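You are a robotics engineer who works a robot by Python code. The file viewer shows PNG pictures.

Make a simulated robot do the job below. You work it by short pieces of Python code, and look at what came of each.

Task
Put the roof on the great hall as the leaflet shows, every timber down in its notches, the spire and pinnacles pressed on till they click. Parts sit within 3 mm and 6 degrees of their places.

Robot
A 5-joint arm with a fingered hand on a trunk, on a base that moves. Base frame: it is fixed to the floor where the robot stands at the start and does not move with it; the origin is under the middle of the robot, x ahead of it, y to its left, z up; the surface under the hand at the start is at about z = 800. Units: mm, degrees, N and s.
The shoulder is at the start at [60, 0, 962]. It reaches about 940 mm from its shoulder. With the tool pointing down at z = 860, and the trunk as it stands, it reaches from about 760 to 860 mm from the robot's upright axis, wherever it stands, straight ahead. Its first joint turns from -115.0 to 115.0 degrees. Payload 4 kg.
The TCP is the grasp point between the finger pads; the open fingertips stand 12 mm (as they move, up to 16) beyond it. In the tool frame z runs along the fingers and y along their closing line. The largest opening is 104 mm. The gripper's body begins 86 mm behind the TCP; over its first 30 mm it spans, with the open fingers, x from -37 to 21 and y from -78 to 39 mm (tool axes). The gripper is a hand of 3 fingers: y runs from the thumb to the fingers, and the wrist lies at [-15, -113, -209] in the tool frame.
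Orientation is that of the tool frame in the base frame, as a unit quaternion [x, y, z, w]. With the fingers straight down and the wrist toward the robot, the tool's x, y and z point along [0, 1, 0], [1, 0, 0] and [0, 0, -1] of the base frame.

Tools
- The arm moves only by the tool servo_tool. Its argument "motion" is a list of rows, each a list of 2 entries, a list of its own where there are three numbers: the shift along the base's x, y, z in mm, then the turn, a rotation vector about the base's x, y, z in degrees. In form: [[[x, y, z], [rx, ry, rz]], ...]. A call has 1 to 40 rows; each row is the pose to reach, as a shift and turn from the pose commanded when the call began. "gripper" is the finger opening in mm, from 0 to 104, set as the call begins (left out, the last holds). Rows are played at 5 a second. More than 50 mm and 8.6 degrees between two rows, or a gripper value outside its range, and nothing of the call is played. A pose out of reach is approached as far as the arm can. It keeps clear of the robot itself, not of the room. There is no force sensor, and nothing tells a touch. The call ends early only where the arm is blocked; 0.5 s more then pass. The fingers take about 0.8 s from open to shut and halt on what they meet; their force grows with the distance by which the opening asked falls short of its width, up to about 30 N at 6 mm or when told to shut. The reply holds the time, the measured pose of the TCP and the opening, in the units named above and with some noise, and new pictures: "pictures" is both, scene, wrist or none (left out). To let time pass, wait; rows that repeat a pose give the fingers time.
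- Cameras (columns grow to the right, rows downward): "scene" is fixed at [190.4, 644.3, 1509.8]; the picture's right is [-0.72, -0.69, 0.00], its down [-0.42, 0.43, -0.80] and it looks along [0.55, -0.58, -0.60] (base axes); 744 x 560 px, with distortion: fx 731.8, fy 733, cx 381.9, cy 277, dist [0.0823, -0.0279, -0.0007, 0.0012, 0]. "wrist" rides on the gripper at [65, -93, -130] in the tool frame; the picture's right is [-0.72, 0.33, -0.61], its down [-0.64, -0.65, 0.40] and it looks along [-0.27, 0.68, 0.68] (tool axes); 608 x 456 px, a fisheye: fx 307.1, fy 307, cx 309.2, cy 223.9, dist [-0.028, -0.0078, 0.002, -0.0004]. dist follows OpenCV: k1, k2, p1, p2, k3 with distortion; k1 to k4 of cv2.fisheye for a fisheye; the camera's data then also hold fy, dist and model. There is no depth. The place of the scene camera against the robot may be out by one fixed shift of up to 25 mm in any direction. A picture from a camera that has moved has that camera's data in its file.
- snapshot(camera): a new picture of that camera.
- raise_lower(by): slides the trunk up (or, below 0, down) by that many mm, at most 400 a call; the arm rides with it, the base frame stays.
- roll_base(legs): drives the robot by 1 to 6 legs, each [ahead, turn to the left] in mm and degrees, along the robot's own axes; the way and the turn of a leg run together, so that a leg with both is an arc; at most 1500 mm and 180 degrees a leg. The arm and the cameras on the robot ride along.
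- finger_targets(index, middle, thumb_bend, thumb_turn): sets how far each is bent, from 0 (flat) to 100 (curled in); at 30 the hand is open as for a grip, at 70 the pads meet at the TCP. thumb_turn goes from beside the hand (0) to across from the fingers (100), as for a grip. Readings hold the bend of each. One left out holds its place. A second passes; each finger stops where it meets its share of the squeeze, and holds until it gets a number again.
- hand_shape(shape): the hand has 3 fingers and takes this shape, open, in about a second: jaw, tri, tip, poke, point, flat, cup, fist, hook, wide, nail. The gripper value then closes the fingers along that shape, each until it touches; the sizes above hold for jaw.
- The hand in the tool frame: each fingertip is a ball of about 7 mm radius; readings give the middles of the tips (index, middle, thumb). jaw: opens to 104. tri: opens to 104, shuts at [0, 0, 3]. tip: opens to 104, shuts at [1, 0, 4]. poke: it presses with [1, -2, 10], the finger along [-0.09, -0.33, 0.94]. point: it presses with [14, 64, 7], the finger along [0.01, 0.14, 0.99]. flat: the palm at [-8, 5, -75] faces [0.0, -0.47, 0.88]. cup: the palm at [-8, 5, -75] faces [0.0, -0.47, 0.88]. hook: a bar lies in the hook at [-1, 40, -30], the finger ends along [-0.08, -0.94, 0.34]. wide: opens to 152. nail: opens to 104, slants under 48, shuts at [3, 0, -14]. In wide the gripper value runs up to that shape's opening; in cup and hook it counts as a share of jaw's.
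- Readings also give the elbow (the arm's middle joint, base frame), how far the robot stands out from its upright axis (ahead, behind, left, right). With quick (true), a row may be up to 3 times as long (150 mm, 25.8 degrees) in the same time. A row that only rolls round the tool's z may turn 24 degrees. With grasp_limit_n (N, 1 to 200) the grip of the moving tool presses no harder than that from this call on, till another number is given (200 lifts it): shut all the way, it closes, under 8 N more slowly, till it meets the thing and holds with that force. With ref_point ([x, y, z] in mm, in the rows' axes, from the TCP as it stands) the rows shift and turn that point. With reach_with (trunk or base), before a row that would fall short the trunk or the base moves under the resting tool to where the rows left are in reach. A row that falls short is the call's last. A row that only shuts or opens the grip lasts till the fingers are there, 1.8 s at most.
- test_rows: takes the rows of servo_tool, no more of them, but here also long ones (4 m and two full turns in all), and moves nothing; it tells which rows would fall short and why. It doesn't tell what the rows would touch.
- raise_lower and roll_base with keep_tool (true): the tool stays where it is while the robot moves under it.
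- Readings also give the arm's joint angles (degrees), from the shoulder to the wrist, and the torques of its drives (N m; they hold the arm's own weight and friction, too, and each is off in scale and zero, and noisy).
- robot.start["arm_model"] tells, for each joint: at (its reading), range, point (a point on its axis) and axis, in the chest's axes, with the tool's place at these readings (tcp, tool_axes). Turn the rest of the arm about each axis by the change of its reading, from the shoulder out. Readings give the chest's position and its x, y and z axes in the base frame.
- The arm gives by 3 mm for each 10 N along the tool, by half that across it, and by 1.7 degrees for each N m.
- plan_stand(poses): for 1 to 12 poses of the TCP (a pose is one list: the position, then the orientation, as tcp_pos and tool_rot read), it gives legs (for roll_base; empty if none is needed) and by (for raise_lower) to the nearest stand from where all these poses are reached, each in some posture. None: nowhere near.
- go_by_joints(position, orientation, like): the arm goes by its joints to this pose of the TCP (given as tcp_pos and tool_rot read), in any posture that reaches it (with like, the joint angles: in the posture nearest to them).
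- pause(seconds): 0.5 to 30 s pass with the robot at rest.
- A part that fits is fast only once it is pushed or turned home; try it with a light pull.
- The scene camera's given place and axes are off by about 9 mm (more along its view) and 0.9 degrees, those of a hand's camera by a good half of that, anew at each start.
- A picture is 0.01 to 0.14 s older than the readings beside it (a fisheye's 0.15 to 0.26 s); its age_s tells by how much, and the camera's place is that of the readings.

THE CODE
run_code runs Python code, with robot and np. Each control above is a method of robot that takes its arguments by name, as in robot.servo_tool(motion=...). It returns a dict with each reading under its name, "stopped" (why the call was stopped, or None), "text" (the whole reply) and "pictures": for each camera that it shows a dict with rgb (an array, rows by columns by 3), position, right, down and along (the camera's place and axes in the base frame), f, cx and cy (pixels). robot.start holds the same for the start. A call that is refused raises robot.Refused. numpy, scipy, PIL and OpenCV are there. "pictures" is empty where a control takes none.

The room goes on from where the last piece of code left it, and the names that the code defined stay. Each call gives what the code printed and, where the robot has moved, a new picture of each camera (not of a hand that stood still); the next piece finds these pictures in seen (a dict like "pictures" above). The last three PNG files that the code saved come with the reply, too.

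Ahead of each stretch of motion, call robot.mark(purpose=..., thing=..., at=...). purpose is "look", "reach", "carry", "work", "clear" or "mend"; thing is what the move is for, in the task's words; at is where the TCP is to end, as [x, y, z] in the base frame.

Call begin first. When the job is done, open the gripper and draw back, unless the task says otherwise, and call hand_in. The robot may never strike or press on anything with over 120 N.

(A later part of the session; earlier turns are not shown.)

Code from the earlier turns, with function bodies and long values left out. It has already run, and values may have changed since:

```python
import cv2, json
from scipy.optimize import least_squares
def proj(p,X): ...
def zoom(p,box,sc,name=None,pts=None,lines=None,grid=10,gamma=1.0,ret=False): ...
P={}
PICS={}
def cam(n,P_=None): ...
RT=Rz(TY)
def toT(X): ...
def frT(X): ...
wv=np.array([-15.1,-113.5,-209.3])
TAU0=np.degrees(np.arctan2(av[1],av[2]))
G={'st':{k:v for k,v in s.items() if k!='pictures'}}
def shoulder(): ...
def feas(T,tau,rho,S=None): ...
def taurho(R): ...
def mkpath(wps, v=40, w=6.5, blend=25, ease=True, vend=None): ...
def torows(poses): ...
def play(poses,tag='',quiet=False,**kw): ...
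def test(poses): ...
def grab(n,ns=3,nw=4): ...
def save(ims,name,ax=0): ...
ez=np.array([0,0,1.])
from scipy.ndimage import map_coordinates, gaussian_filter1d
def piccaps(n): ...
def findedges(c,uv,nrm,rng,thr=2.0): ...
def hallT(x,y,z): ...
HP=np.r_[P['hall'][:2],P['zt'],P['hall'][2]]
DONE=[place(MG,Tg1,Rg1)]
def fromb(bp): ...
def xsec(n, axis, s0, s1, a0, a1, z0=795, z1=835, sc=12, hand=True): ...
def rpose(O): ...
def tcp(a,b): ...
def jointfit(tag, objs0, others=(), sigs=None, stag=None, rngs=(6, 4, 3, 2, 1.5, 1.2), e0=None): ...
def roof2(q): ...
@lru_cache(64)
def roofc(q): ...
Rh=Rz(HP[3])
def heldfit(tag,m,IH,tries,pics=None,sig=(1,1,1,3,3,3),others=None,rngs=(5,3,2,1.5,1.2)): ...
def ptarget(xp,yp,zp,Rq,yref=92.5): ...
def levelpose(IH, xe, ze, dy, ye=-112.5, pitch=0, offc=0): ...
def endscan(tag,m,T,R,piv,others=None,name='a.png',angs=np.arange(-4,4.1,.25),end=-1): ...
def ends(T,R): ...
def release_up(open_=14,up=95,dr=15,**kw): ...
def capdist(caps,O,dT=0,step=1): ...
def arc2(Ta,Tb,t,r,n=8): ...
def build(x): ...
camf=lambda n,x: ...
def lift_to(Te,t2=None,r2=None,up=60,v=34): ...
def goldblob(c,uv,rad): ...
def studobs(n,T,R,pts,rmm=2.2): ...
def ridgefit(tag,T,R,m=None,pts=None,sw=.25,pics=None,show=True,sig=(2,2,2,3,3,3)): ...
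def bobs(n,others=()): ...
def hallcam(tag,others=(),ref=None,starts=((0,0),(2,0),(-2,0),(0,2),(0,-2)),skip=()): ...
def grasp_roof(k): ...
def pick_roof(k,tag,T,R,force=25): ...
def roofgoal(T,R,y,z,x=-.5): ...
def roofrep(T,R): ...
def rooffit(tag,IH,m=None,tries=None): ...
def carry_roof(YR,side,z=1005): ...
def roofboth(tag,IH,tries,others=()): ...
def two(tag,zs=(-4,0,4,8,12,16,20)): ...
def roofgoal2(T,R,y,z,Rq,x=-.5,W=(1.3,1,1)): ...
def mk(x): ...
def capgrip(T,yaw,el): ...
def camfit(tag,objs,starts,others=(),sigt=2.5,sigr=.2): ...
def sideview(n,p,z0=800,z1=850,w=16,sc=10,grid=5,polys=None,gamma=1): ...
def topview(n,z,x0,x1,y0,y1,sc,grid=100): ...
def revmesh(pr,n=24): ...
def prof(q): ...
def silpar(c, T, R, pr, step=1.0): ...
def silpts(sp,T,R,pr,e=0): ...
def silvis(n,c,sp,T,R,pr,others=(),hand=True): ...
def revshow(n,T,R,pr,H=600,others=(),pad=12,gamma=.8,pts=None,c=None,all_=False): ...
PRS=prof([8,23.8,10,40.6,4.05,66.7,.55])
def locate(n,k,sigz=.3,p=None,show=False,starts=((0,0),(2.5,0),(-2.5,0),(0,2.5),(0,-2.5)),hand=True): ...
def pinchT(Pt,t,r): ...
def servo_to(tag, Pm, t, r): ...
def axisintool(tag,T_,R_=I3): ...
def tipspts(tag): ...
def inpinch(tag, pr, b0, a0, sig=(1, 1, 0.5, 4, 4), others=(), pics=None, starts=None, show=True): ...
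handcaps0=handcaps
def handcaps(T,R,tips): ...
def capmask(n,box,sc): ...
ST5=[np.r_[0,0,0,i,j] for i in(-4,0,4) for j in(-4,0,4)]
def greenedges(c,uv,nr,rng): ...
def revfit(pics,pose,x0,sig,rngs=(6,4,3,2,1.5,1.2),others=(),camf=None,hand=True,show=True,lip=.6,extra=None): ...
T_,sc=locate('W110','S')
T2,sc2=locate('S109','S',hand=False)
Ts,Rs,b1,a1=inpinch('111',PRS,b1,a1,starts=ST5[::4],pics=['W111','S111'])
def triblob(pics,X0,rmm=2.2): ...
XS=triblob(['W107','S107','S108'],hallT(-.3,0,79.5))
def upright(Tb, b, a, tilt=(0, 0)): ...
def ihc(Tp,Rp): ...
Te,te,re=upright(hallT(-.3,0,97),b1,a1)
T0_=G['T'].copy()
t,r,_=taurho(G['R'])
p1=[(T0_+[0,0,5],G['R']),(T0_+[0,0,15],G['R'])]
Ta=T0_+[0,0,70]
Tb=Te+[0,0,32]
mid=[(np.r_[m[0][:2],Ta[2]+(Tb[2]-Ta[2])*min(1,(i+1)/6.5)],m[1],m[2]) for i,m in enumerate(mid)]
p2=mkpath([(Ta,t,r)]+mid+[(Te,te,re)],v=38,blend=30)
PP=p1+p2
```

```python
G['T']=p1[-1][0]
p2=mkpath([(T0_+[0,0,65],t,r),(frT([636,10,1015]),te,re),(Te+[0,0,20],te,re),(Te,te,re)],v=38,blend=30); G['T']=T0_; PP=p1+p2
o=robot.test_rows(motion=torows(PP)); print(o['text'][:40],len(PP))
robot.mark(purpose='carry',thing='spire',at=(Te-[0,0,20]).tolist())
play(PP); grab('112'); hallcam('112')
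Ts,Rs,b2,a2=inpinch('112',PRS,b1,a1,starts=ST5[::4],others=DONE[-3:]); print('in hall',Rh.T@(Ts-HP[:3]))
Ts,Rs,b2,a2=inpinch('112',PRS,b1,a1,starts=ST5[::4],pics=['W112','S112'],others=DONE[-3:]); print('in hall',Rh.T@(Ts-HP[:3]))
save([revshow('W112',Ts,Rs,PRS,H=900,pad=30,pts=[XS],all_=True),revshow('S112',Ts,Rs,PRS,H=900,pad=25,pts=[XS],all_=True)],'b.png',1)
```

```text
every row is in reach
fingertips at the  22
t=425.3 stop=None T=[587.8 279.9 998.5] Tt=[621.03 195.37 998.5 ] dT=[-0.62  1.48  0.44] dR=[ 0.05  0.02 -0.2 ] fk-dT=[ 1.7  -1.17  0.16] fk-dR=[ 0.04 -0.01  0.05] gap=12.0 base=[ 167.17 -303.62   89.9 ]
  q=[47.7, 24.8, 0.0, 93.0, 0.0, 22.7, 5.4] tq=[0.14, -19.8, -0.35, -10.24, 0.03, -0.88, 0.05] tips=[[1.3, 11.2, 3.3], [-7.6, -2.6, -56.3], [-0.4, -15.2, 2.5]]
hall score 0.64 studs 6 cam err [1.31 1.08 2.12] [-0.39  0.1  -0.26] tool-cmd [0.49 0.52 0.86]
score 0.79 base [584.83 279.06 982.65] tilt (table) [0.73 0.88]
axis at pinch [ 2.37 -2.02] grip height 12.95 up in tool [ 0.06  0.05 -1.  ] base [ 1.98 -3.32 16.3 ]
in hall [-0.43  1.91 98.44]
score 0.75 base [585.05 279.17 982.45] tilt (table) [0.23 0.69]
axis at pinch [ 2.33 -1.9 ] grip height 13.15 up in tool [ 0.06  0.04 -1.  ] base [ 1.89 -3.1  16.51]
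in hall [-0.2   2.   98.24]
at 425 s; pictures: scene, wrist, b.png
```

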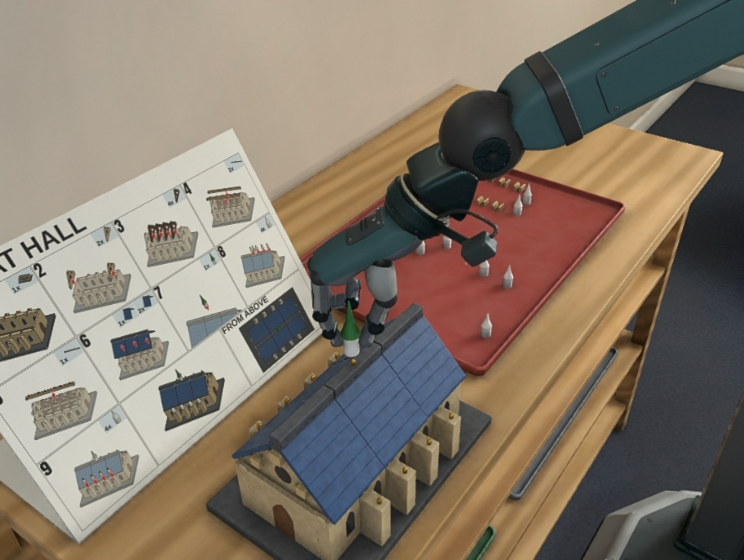

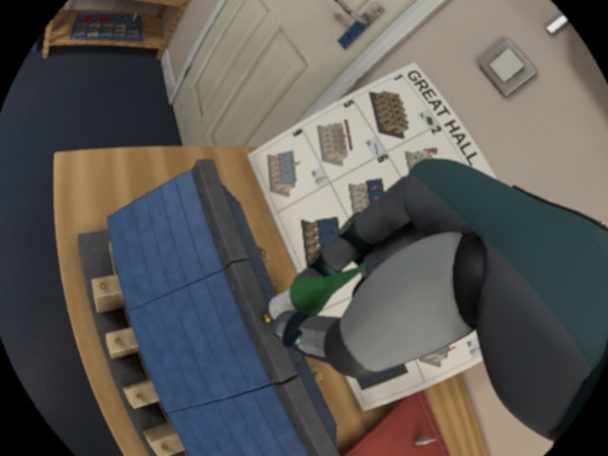

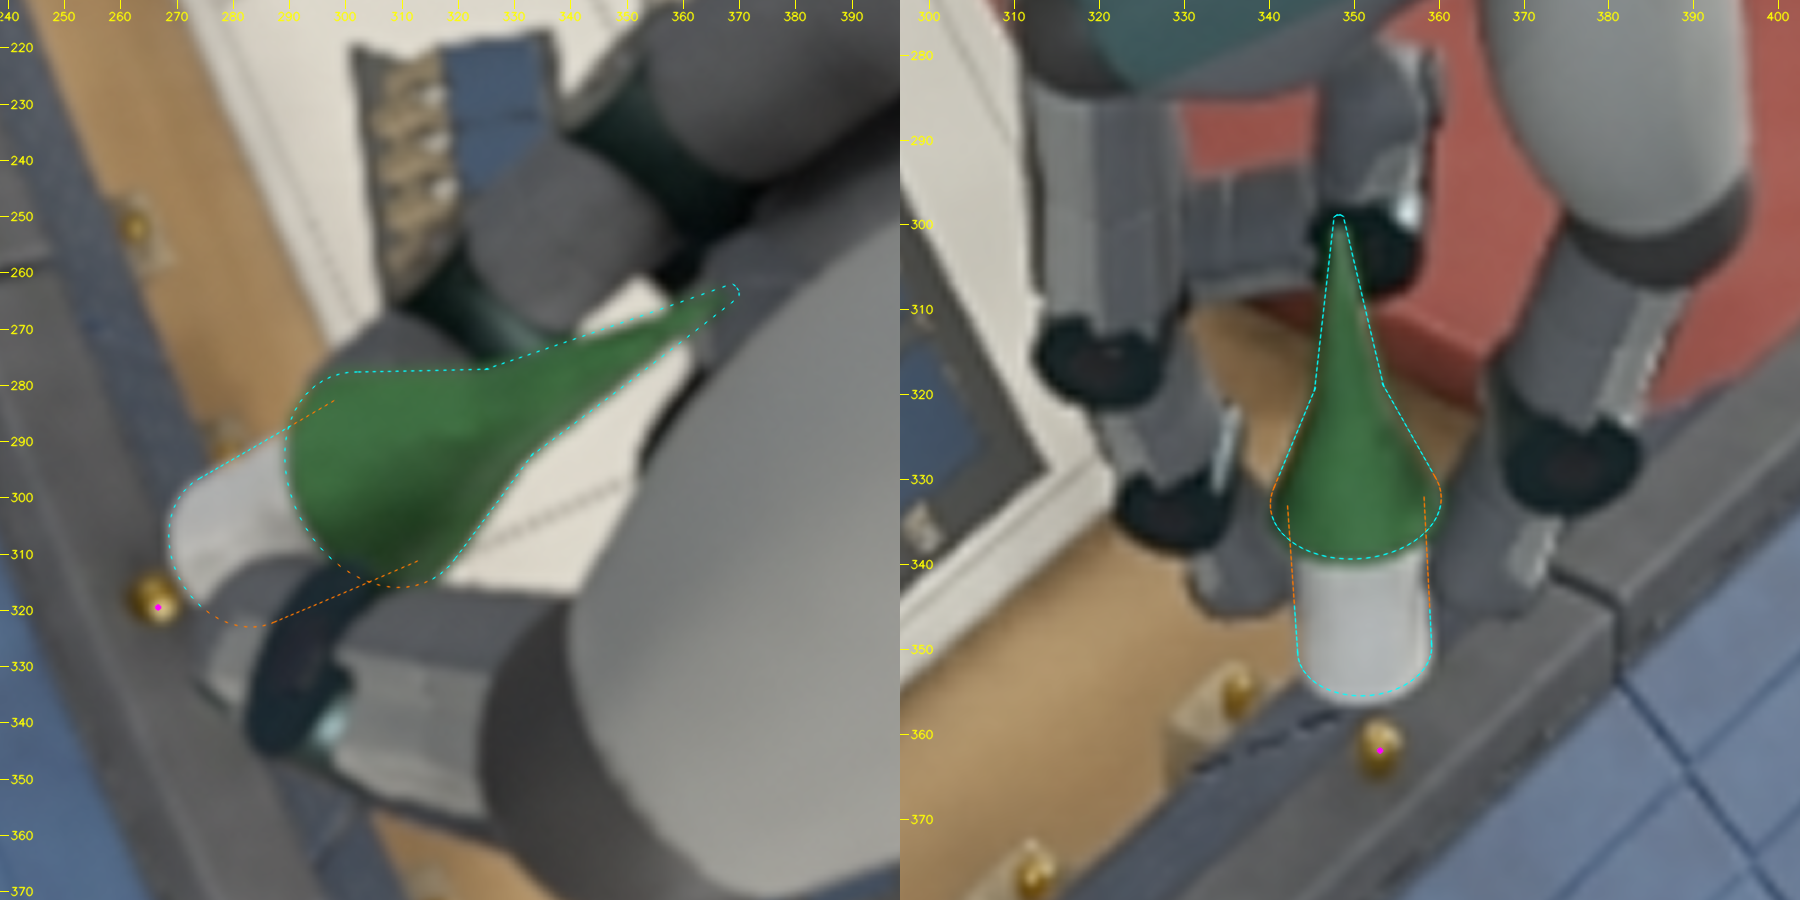

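```python
bc,ac=ihc(Ts,Rs); Tc,t,r=upright(hallT(-.2,-.1,84.5),bc,ac); print(RT.T@(Tc-G['T']),t,r)
play(mkpath([(Tc,t,r)],v=9)); grab('113'); hallcam('113',others=[])
Ts,Rs,b3,a3=inpinch('113',PRS,b2,a2,pics=['W113','S113'],others=DONE[-3:]); print('in hall',Rh.T@(Ts-HP[:3]))
save([revshow('W113',Ts,Rs,PRS,H=900,pad=30,pts=[XS],all_=True),revshow('S113',Ts,Rs,PRS,H=900,pad=15,pts=[XS],all_=True)],'b.png',1)
```

```text
[ -0.08  -2.32 -13.75] 40.06248378670159 5.84584390614931
t=426.6 stop=None T=[587.6 276.1 985.4] Tt=[620.31 191.63 985.4 ] dT=[-1.06 -0.01  1.08] dR=[-0.13 -0.04  0.03] fk-dT=[ 1.58  0.8  -0.25] fk-dR=[ 0.15 -0.    0.02] gap=11.8 base=[ 167.16 -303.72   89.9 ]
  q=[47.8, 25.2, 0.0, 95.0, 0.0, 19.7, 5.8] tq=[0.34, -19.78, -0.35, -10.03, 0.05, -0.85, -0.04] tips=[[1.3, 11.2, 3.3], [-8.4, -4.2, -53.6], [-0.4, -15.2, 2.5]]
hall score 0.68 studs 5 cam err [ 0.15  1.18 -0.24] [-0.45  0.12 -0.22] tool-cmd [-0.12  0.81 -0.28]
score 0.83 base [584.59 277.36 967.93] tilt (table) [ 0.54 -0.7 ]
axis at pinch [ 2.24 -1.92] grip height 12.76 up in tool [ 0.05  0.04 -1.  ] base [ 2.05 -3.1  16.13]
in hall [-0.9   0.27 83.73]
at 427 s; pictures: scene, wrist, b.png
```

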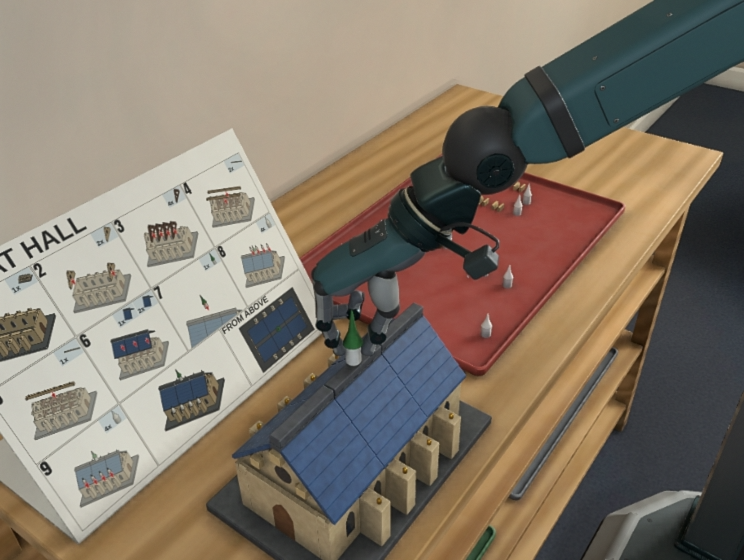

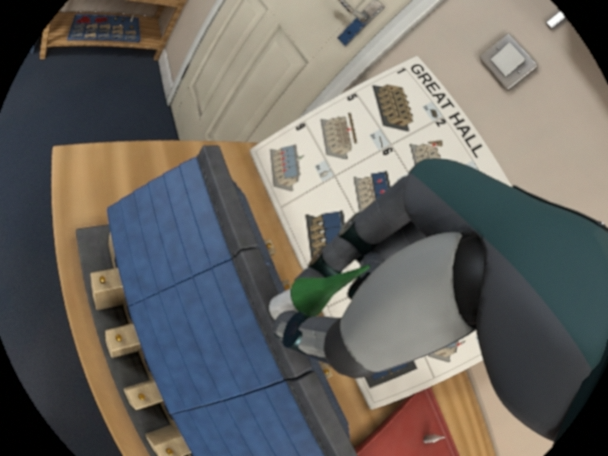

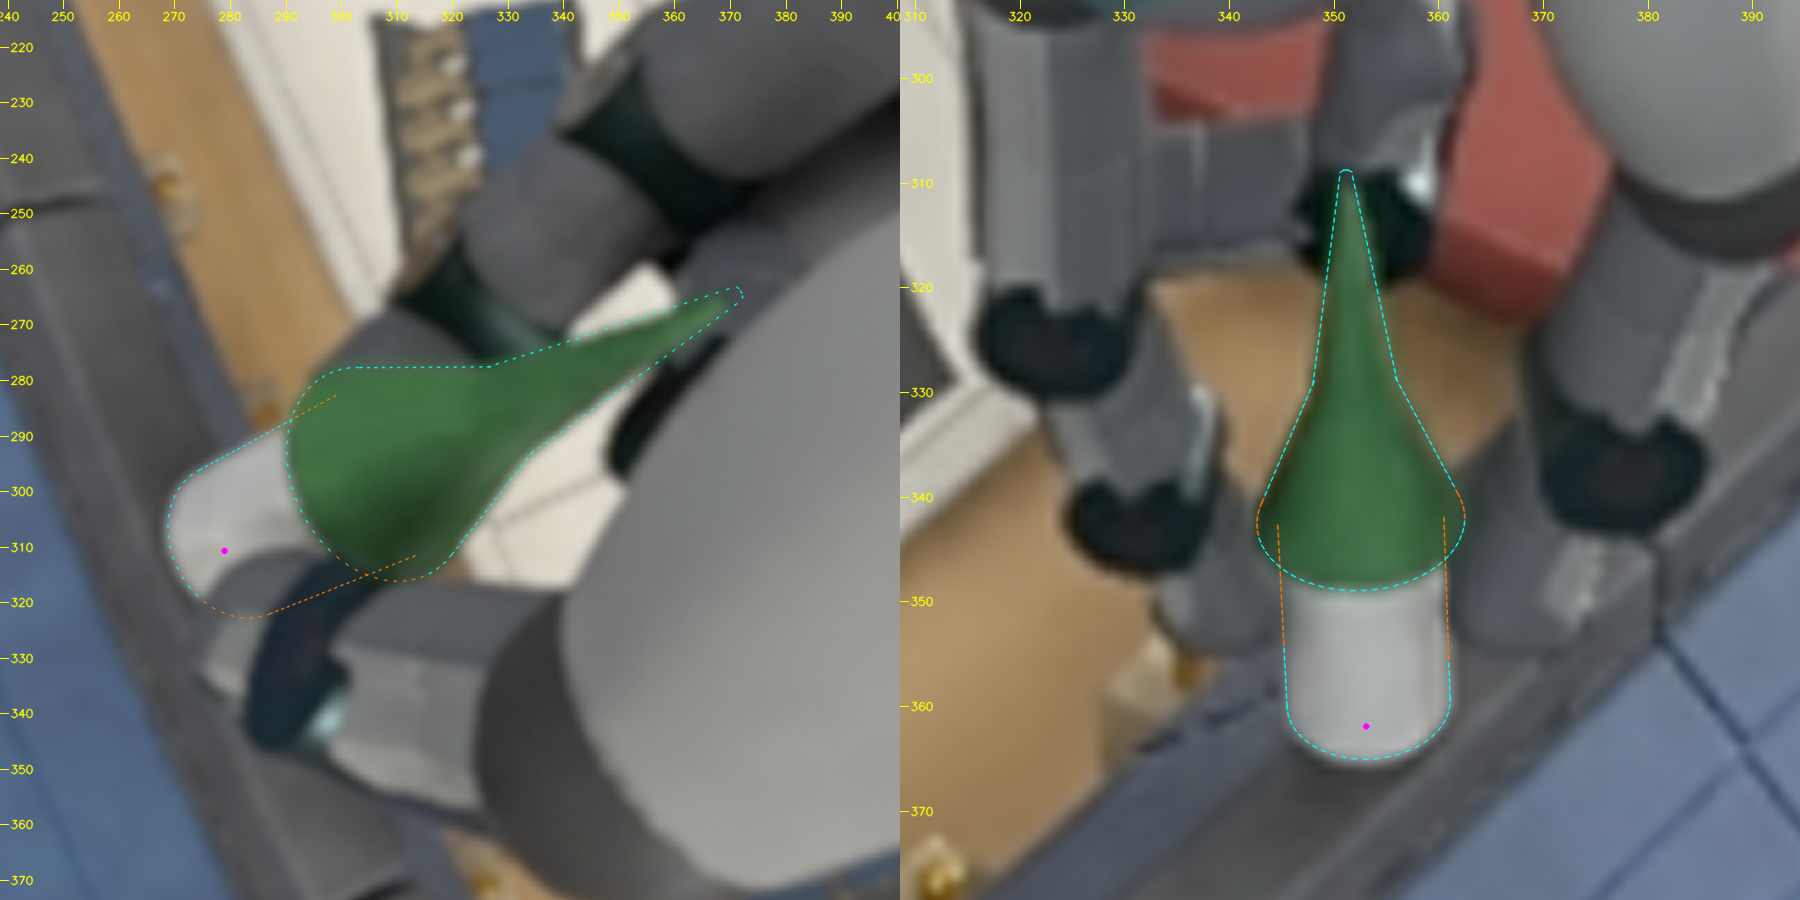

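```python
def force(tq,tq0,R=None):
    # vertical force on the hand from the change of the J2, J4 and J6 torques
    st=G['st']; S=shoulder(); T=G['T']; E=np.array(st['elbow']); W=T+G['R']@wv; d=(T-S)[:2]; d/=np.linalg.norm(d)
    arms=np.array([(T-S)[:2]@d,(T-E)[:2]@d,(T-W)[:2]@d])/1000; dt=(np.array(tq)-np.array(tq0))[[1,3,5]]; print('upward force by J2,J4,J6:',(dt/arms).round(1)); return dt/arms
tq0=G['st']['joint torques']
robot.mark(purpose='work',thing='spire',at=(Tc-[0,0,9]).tolist())
bc,ac=ihc(Ts,Rs); t,r,_=taurho(G['R']); D=hallT(-.2,-.1,77)-Ts; T0_=G['T'].copy()
PP=[(T0_+D*[1,1,f],feas(T0_+D*[1,1,f],t,r)) for f in(.1,.4,.7,1)]
play(PP); force(G['st']['joint torques'],tq0); grab('114'); hallcam('114',others=[])
Ts,Rs,b4,a4=inpinch('114',PRS,b3,a3,pics=['W114','S114'],others=DONE[-3:]); print('in hall',Rh.T@(Ts-HP[:3]))
save([revshow('W114',Ts,Rs,PRS,H=900,pad=30,pts=[XS],all_=True),revshow('S114',Ts,Rs,PRS,H=900,pad=15,pts=[XS],all_=True)],'b.png',1)
```

```text
t=428.1 stop=None T=[589.  276.7 978.4] Tt=[621.78 192.03 978.4 ] dT=[-0.41  0.85  0.81] dR=[-0.13 -0.04  0.09] fk-dT=[ 1.24 -0.2   1.83] fk-dR=[ 0.19 -0.12 -0.01] gap=11.1 base=[ 166.95 -303.79   89.9 ]
  q=[47.9, 25.6, 0.0, 95.3, 0.0, 18.9, 5.7] tq=[0.78, -17.21, -0.34, -8.6, 0.06, -0.53, -0.08] tips=[[1.3, 11.2, 3.3], [-8.4, -4.2, -53.6], [-0.5, -14.5, 2.7]]
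upward force by J2,J4,J6: [4.1 3.2 2.5]
hall score 0.68 studs 5 cam err [-0.    1.42 -0.28] [-0.32 -0.14 -0.1 ] tool-cmd [-0.91  1.09  1.86]
score 0.82 base [584.76 277.41 963.46] tilt (table) [ 1.04 -0.74]
axis at pinch [ 2.13 -1.57] grip height 12.65 up in tool [ 0.04  0.06 -1.  ] base [ 2.06 -2.86 16.02]
in hall [-0.73  0.29 79.25]
at 428 s; pictures: scene, wrist, b.png
```

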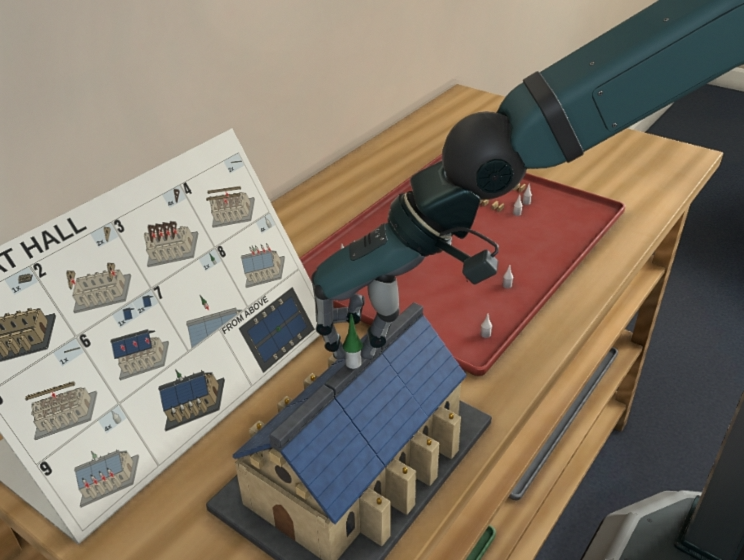

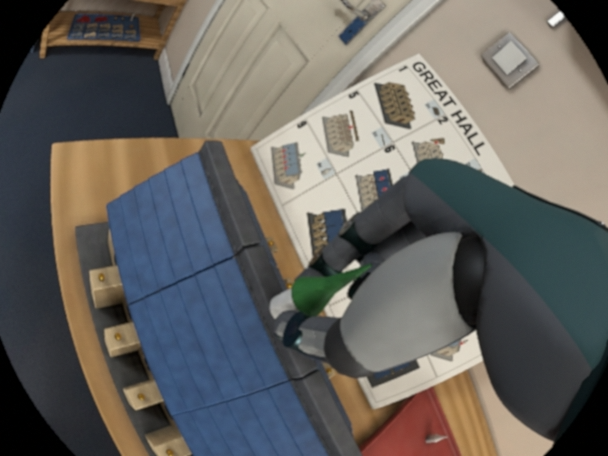

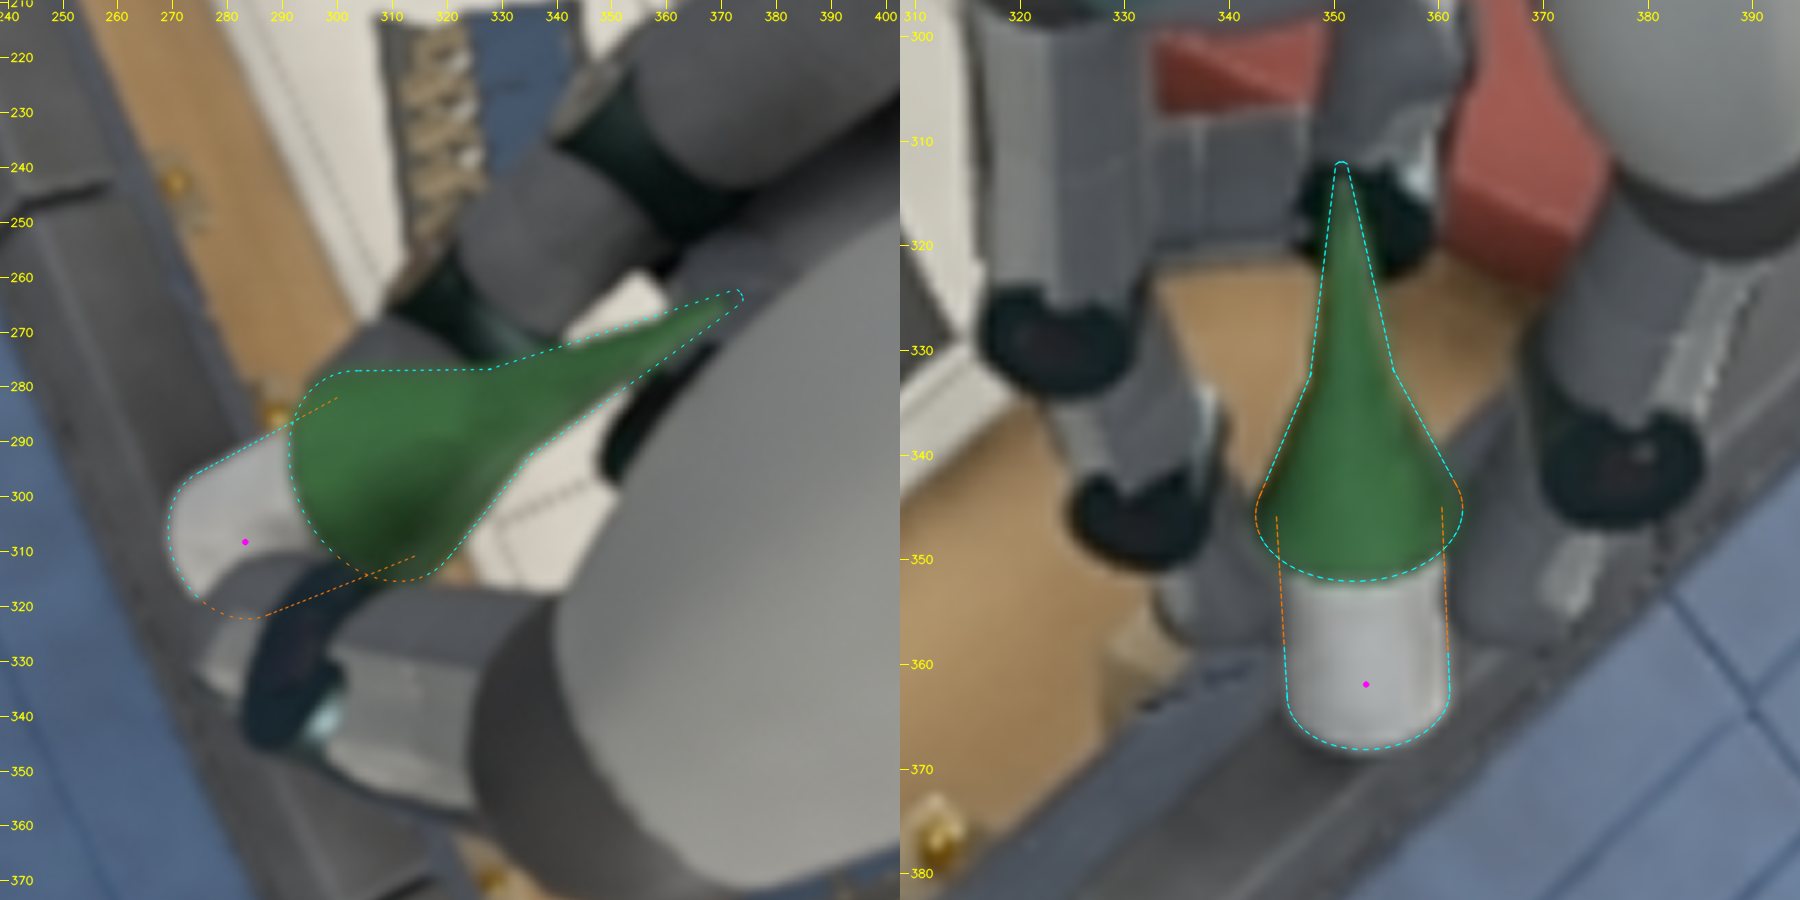

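```python
T0_=G['T'].copy(); PP=[(T0_+[0,0,-z],G['R']) for z in(1,3,5)]
play(PP,gripper=0,grasp_limit_n=10); force(G['st']['joint torques'],tq0); grab('115'); hallcam('115',others=[])
Ts,Rs,b5,a5=inpinch('115',PRS,b4,a4,sig=(1,1,1,4,4),pics=['W115','S115'],others=DONE[-3:]); print('in hall',Rh.T@(Ts-HP[:3]))
save([revshow('W115',Ts,Rs,PRS,H=900,pad=30,pts=[XS],all_=True),revshow('S115',Ts,Rs,PRS,H=900,pad=15,pts=[XS],all_=True)],'b.png',1)
```

```text
t=428.9 stop=None T=[589.3 275.5 978.6] Tt=[621.91 190.8  978.6 ] dT=[-0.11 -0.35  6.01] dR=[ 0.14 -0.28  0.19] fk-dT=[ 0.96  0.87 -0.55] fk-dR=[ 0.01  0.04 -0.1 ] gap=11.4 base=[ 166.69 -304.16   89.9 ]
  q=[47.9, 25.8, 0.0, 95.5, 0.0, 18.4, 5.7] tq=[0.57, -12.31, -0.37, -4.41, 0.03, 0.4, -0.12] tips=[[1.3, 11.2, 3.3], [-8.0, -2.2, -58.1], [-0.4, -13.5, 1.7]]
upward force by J2,J4,J6: [11.9 12.5  9.9]
hall score 0.67 studs 5 cam err [-0.66  1.36 -0.66] [-0.57 -0.13 -0.12] tool-cmd [-1.07  1.23  5.2 ]
score 0.77 base [584.65 277.57 962.77] tilt (table) [0.82 0.37]
axis at pinch [ 2.34 -1.4 ] grip height 11.69 up in tool [ 0.05  0.07 -1.  ] base [ 2.11 -2.75 15.05]
in hall [-0.82  0.47 78.57]
at 429 s; pictures: scene, wrist, b.png
```

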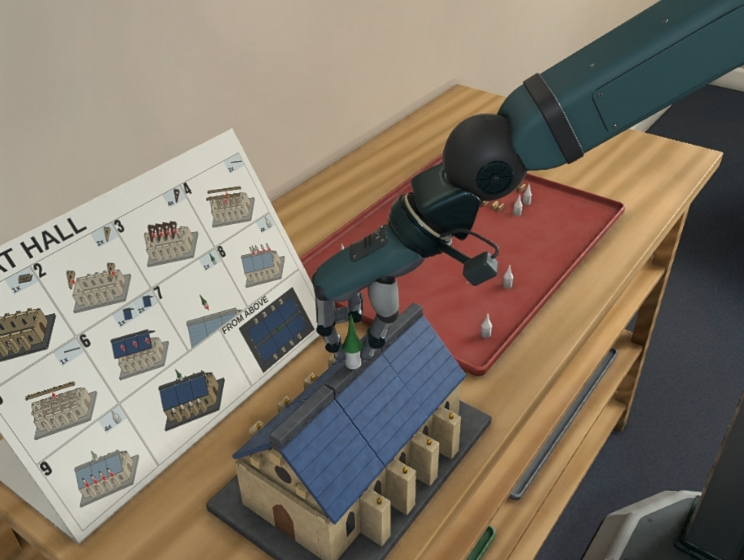

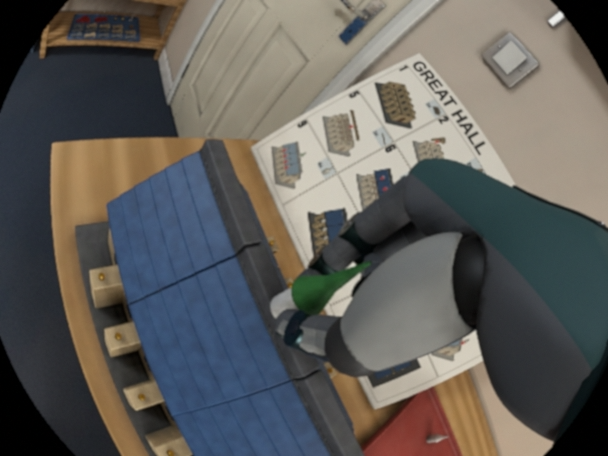

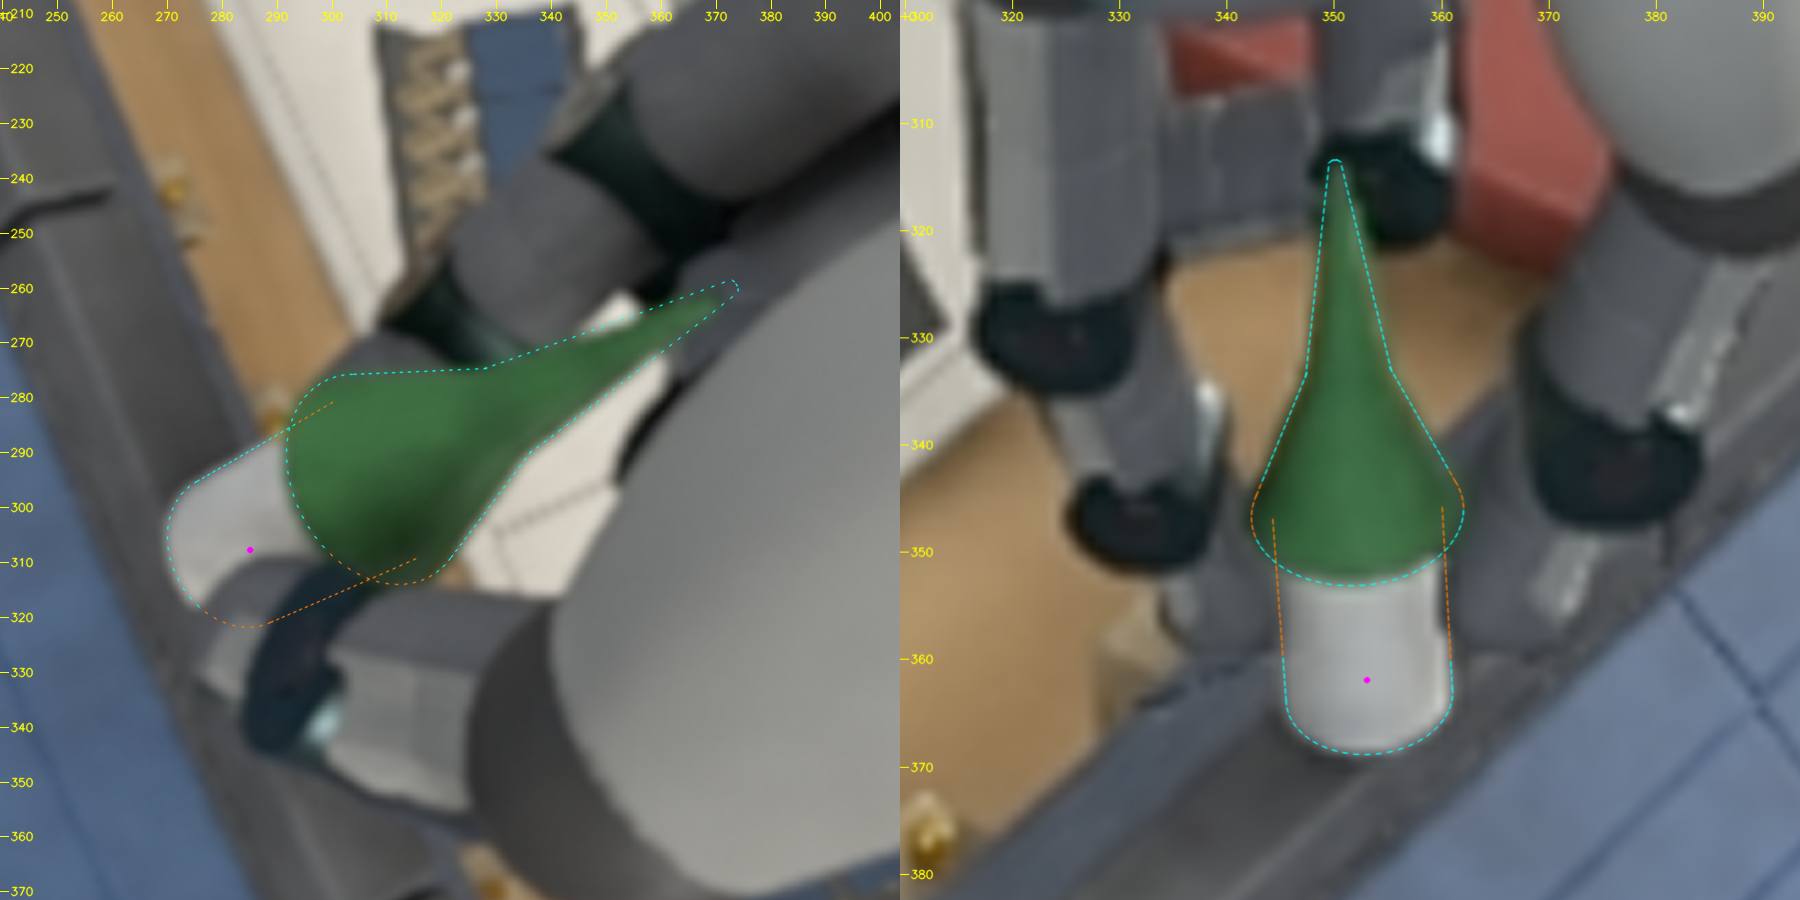

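```python
T0_=G['T'].copy(); PP=[(T0_+[0,0,-z],G['R']) for z in(1,3.2)]
play(PP,gripper=0,grasp_limit_n=13); force(G['st']['joint torques'],tq0); grab('116'); hallcam('116',others=[])
Ts,Rs,b6,a6=inpinch('116',PRS,b5,a5,sig=(1,1,1,4,4),pics=['W116','S116'],others=DONE[-3:]); print('in hall',Rh.T@(Ts-HP[:3]))
save([revshow('W116',Ts,Rs,PRS,H=900,pad=30,pts=[XS],all_=True),revshow('S116',Ts,Rs,PRS,H=900,pad=15,pts=[XS],all_=True)],'b.png',1)
```

```text
t=429.5 stop=None T=[589.4 275.6 978.1] Tt=[622.02 190.89 978.1 ] dT=[-0.01 -0.25  8.71] dR=[ 0.35 -0.36 -0.03] fk-dT=[ 0.19  0.84 -0.64] fk-dR=[-0.09  0.04  0.11] gap=10.5 base=[ 165.77 -304.23   89.9 ]
  q=[47.9, 25.9, 0.0, 95.6, 0.0, 18.1, 5.7] tq=[0.54, -8.87, -0.4, -1.76, 0.03, 1.0, -0.18] tips=[[0.5, 10.2, 3.7], [-8.0, -2.2, -58.1], [-0.4, -13.5, 1.7]]
upward force by J2,J4,J6: [17.3 18.4 14.6]
hall score 0.67 studs 5 cam err [0.35 1.35 0.02] [-0.45 -0.06 -0.16] tool-cmd [-0.86  1.05  7.81]
score 0.78 base [584.74 277.64 962.69] tilt (table) [0.88 0.32]
axis at pinch [ 2.57 -1.36] grip height 11.2 up in tool [ 0.05  0.07 -1.  ] base [ 2.36 -2.72 14.56]
in hall [-0.72  0.52 78.48]
at 430 s; pictures: scene, wrist, b.png
```

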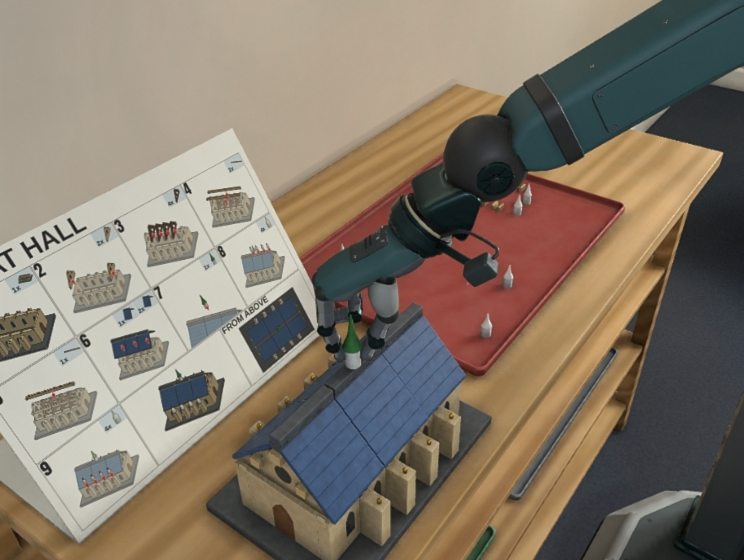

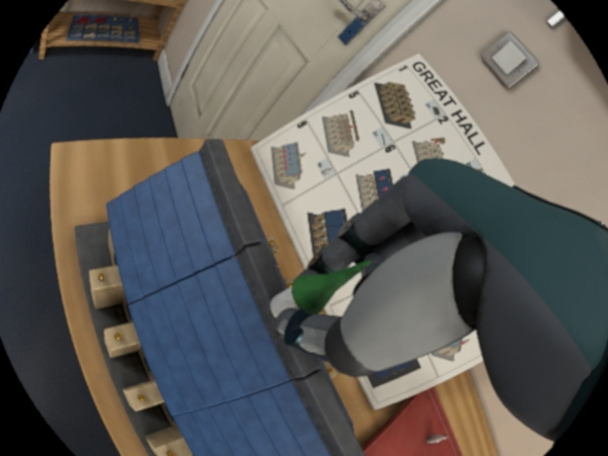

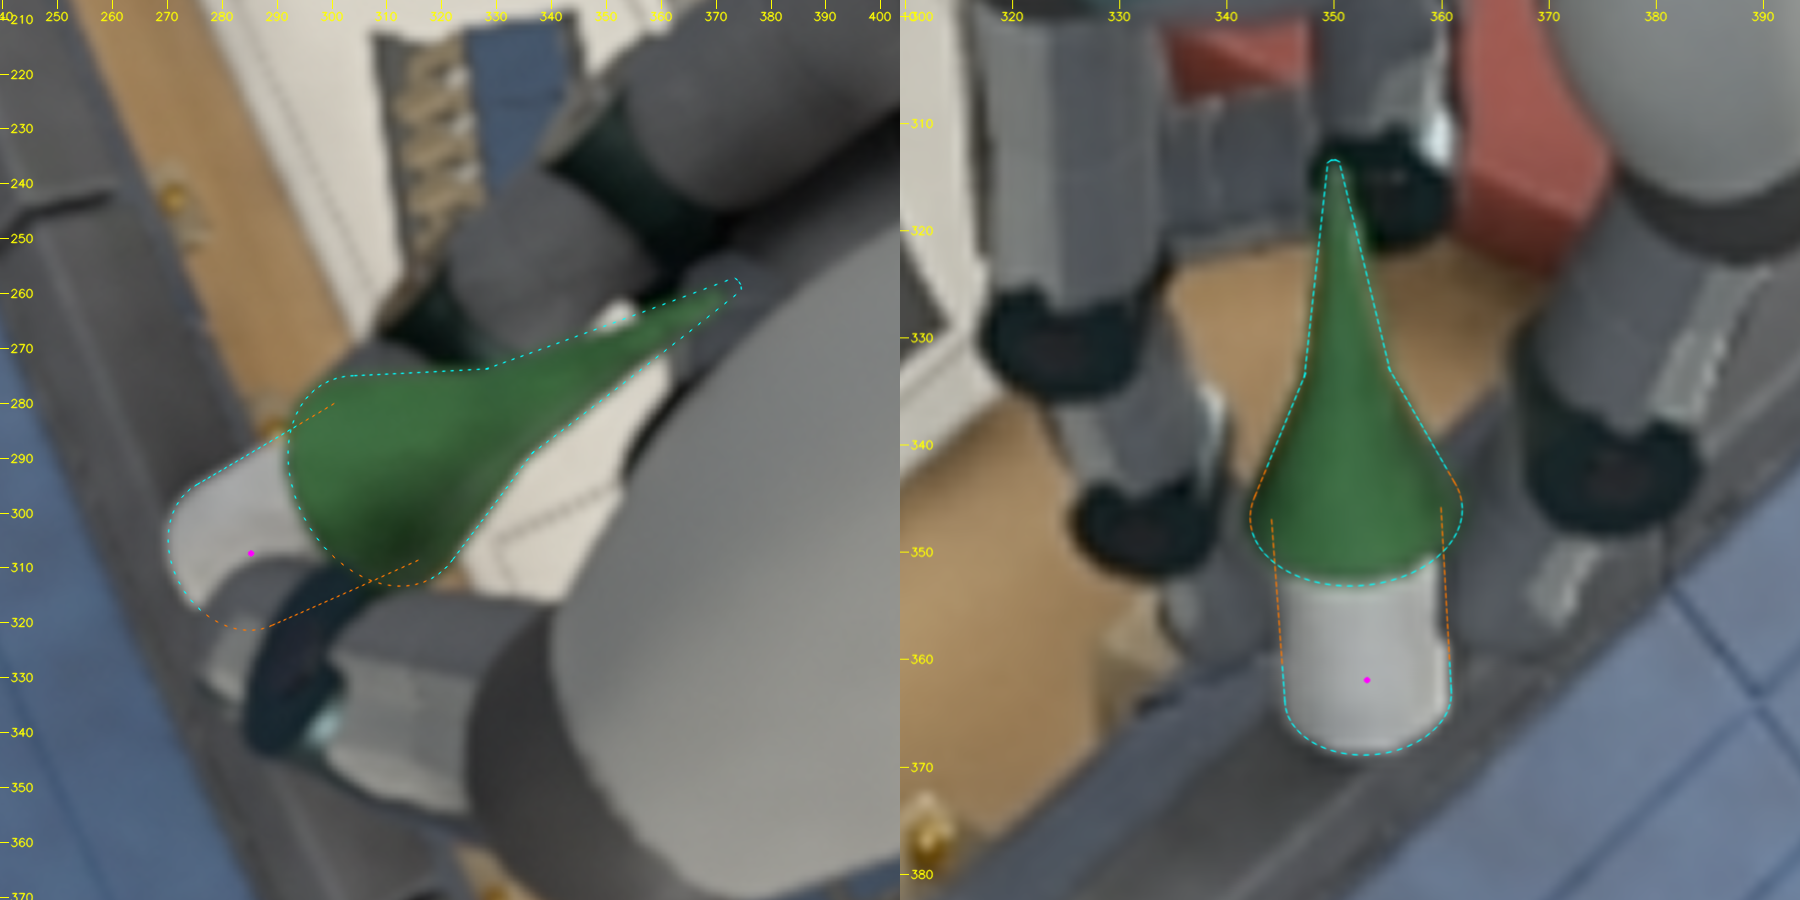

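```python
T0_=G['T'].copy(); PP=[(T0_+[0,0,z],G['R']) for z in(4,8,10,11)]
play(PP,gripper=0,grasp_limit_n=8); force(G['st']['joint torques'],tq0); grab('117'); hallcam('117',others=[])
Ts,Rs,b7,a7=inpinch('117',PRS,b5,a5,sig=(1,1,1,4,4),pics=['W117','S117'],others=DONE[-3:]); print('in hall',Rh.T@(Ts-HP[:3]))
from scipy.ndimage import shift as ndshift
def imshift(n0,n1,box):
    a=cv2.cvtColor(PICS[n0]['rgbf'],cv2.COLOR_RGB2GRAY); b=cv2.cvtColor(PICS[n1]['rgbf'],cv2.COLOR_RGB2GRAY); x0,y0,x1,y1=box; Y,X=np.mgrid[y0:y1,x0:x1].astype(np.float32); A=a[y0:y1,x0:x1]
    o=least_squares(lambda x:((cv2.remap(cv2.GaussianBlur(b,(0,0),.6),X+np.float32(x[0]),Y+np.float32(x[1]),cv2.INTER_CUBIC))*x[2]+x[3]-cv2.GaussianBlur(a,(0,0),.6)[y0:y1,x0:x1]).ravel(),[0.01,0.01,1,0],diff_step=None,jac=lambda x:np.stack([((cv2.remap(cv2.GaussianBlur(b,(0,0),.6),X+np.float32(x[0]+d[0]),Y+np.float32(x[1]+d[1]),cv2.INTER_CUBIC))-(cv2.remap(cv2.GaussianBlur(b,(0,0),.6),X+np.float32(x[0]-d[0]),Y+np.float32(x[1]-d[1]),cv2.INTER_CUBIC))).ravel()*x[2]/.5 for d in((.25,0),(0,.25))]+[cv2.remap(b,X+np.float32(x[0]),Y+np.float32(x[1]),cv2.INTER_CUBIC).ravel(),np.ones(A.size)],1)); return o.x[:2]
for n in('S114','S115','S116','S117'): print(n,'spire',imshift('S115',n,(346,345,358,371)),'C slope',imshift('S115',n,(365,400,400,430)),'C eave',imshift('S115',n,(392,440,415,458)),'B slope',imshift('S115',n,(310,440,345,470)))
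save([zoom(cam(n),(310,300,440,480),4.5,ret=True,gamma=.8) for n in('S113','S116','S117')],'b.png',1)
```

```text
t=430.8 stop=None T=[589.3 276.3 978.6] Tt=[622.02 191.6  978.6 ] dT=[-0.11  0.45 -1.79] dR=[0.02 0.02 0.1 ] fk-dT=[0.62 0.26 0.7 ] fk-dR=[-0.05 -0.11 -0.  ] gap=7.6 base=[ 166.76 -303.66   89.9 ]
  q=[47.9, 25.6, 0.0, 95.2, 0.0, 19.1, 5.7] tq=[0.48, -20.18, -0.39, -10.37, 0.01, -0.98, 0.04] tips=[[1.1, 11.7, 6.0], [-8.0, -2.2, -58.1], [-0.3, -14.8, 2.8]]
upward force by J2,J4,J6: [-0.6 -0.8 -1. ]
hall score 0.68 studs 5 cam err [ 0.32  0.02 -1.29] [ 0.04  0.23 -0.02] tool-cmd [ 0.21  0.5  -1.78]
score 0.8 base [585.51 276.81 962.11] tilt (table) [ 1.02 -0.28]
axis at pinch [ 2.37 -1.94] grip height 13.18 up in tool [ 0.05  0.06 -1.  ] base [ 2.09 -3.34 16.54]
in hall [-0.08 -0.41 77.9 ]
S114 spire [ 0.3  -0.51] C slope [ 0.04 -0.08] C eave [ 0.03 -0.04] B slope [ 0.17 -0.19]
S115 spire [0.01 0.01] C slope [0.01 0.01] C eave [0.01 0.01] B slope [0.01 0.01]
S116 spire [-0.03  0.05] C slope [ 0.03 -0.01] C eave [0.01 0.05] B slope [-0.11  0.13]
S117 spire [ 0.31 -0.13] C slope [-0.02 -0.04] C eave [-0.03 -0.04] B slope [ 0.03 -0.05]
at 431 s; pictures: scene, wrist, b.png
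```

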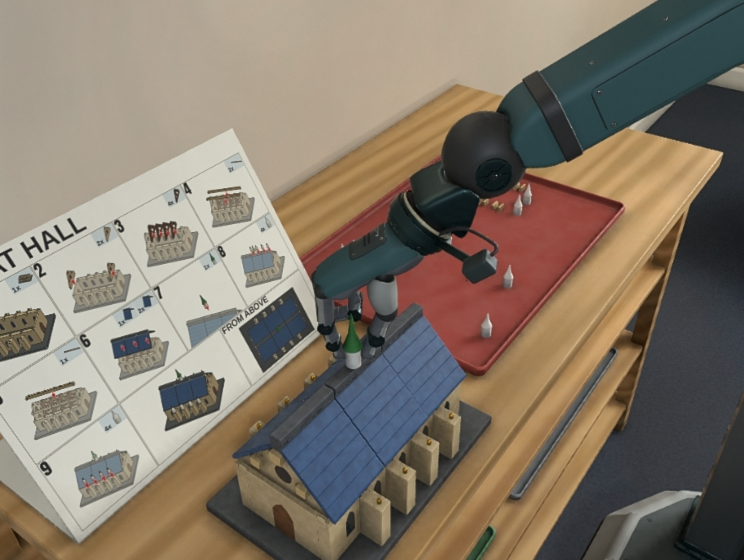

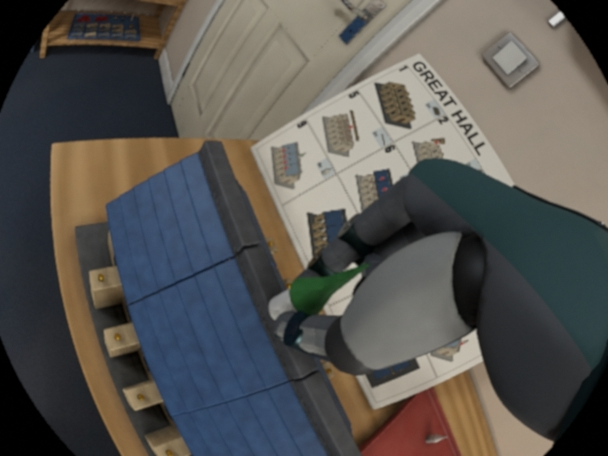

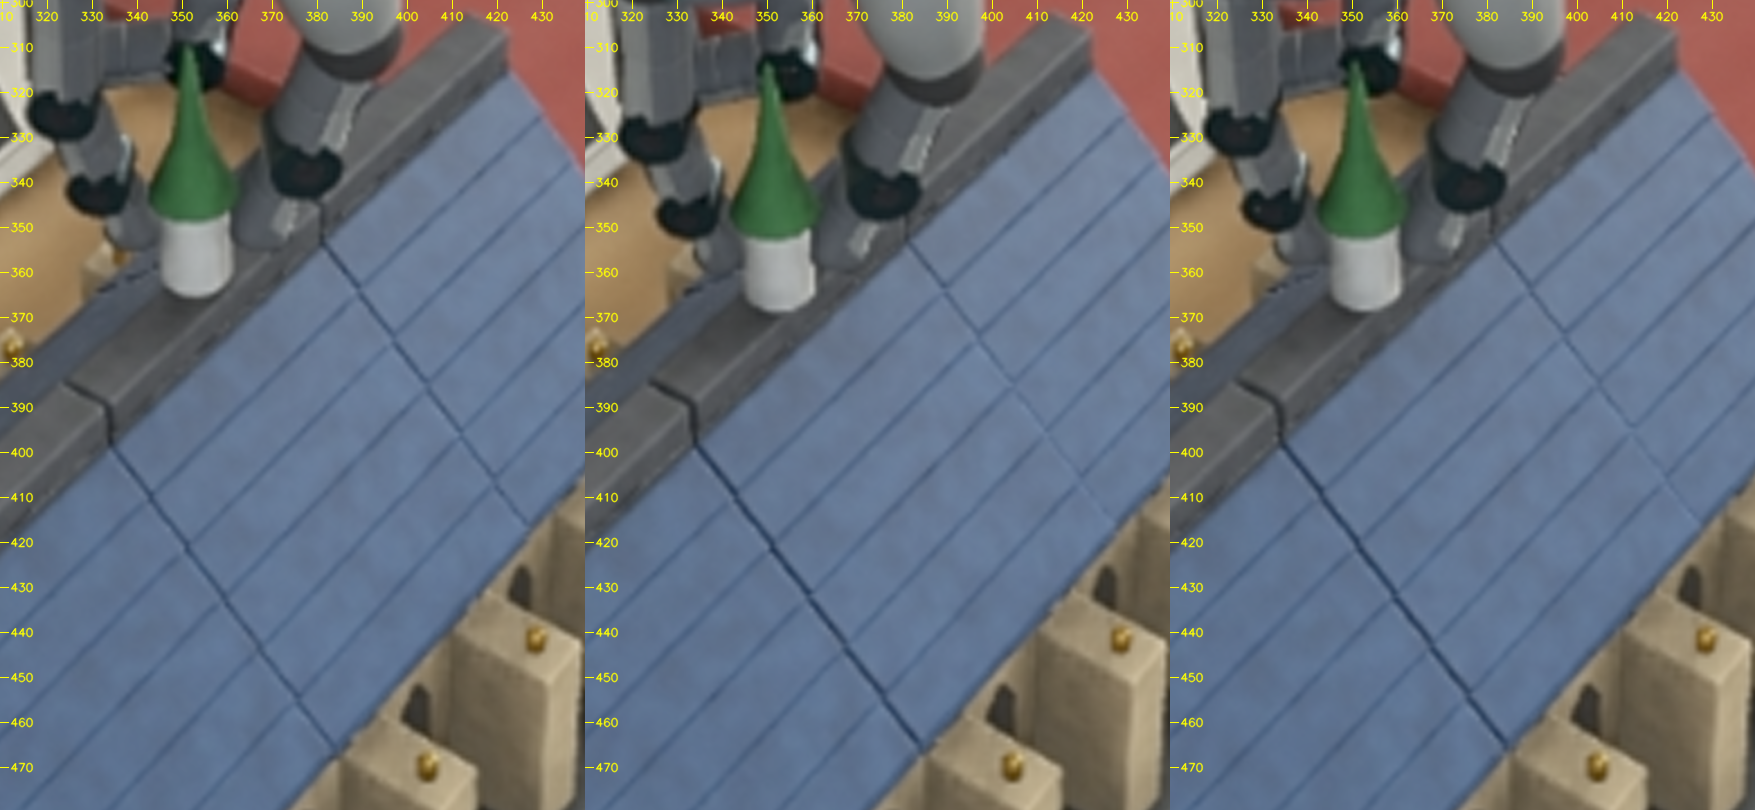

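```python
T0_=G['T'].copy(); PP=[(T0_+[0,0,z],G['R']) for z in(2.2,)]
play(PP); force(G['st']['joint torques'],tq0); grab('118')
for n in('S117','S118'): print(n,'spire',imshift('S115',n,(346,345,358,371)),'C slope',imshift('S115',n,(365,400,400,430)),'C eave',imshift('S115',n,(392,440,415,458)),'B slope',imshift('S115',n,(310,440,345,470)))
save([zoom(cam(n),(310,300,440,480),5,ret=True,gamma=.8) for n in('S117','S118')],'b.png',1)
```

```text
t=431.4 stop=None T=[589.3 277.8 982.5] Tt=[622.23 193.08 982.5 ] dT=[-0.11  1.95 -0.09] dR=[0.02 0.02 0.1 ] fk-dT=[ 0.92 -0.99 -0.09] fk-dR=[ 0.03 -0.17 -0.01] gap=9.7 base=[ 166.76 -303.66   89.9 ]
  q=[47.9, 25.4, 0.0, 95.0, 0.0, 19.4, 5.7] tq=[0.72, -20.54, -0.41, -11.57, 0.07, -0.92, 0.0] tips=[[1.2, 11.3, 3.5], [-7.9, -3.1, -54.2], [-0.3, -14.8, 2.8]]
upward force by J2,J4,J6: [-1.2 -3.4 -0.6]
S117 spire [ 0.31 -0.13] C slope [-0.02 -0.04] C eave [-0.03 -0.04] B slope [ 0.03 -0.05]
S118 spire [-0.1  -2.29] C slope [-0.54 -1.68] C eave [-0.38 -0.96] B slope [-0.14  0.1 ]
at 432 s; pictures: scene, wrist, b.png
```

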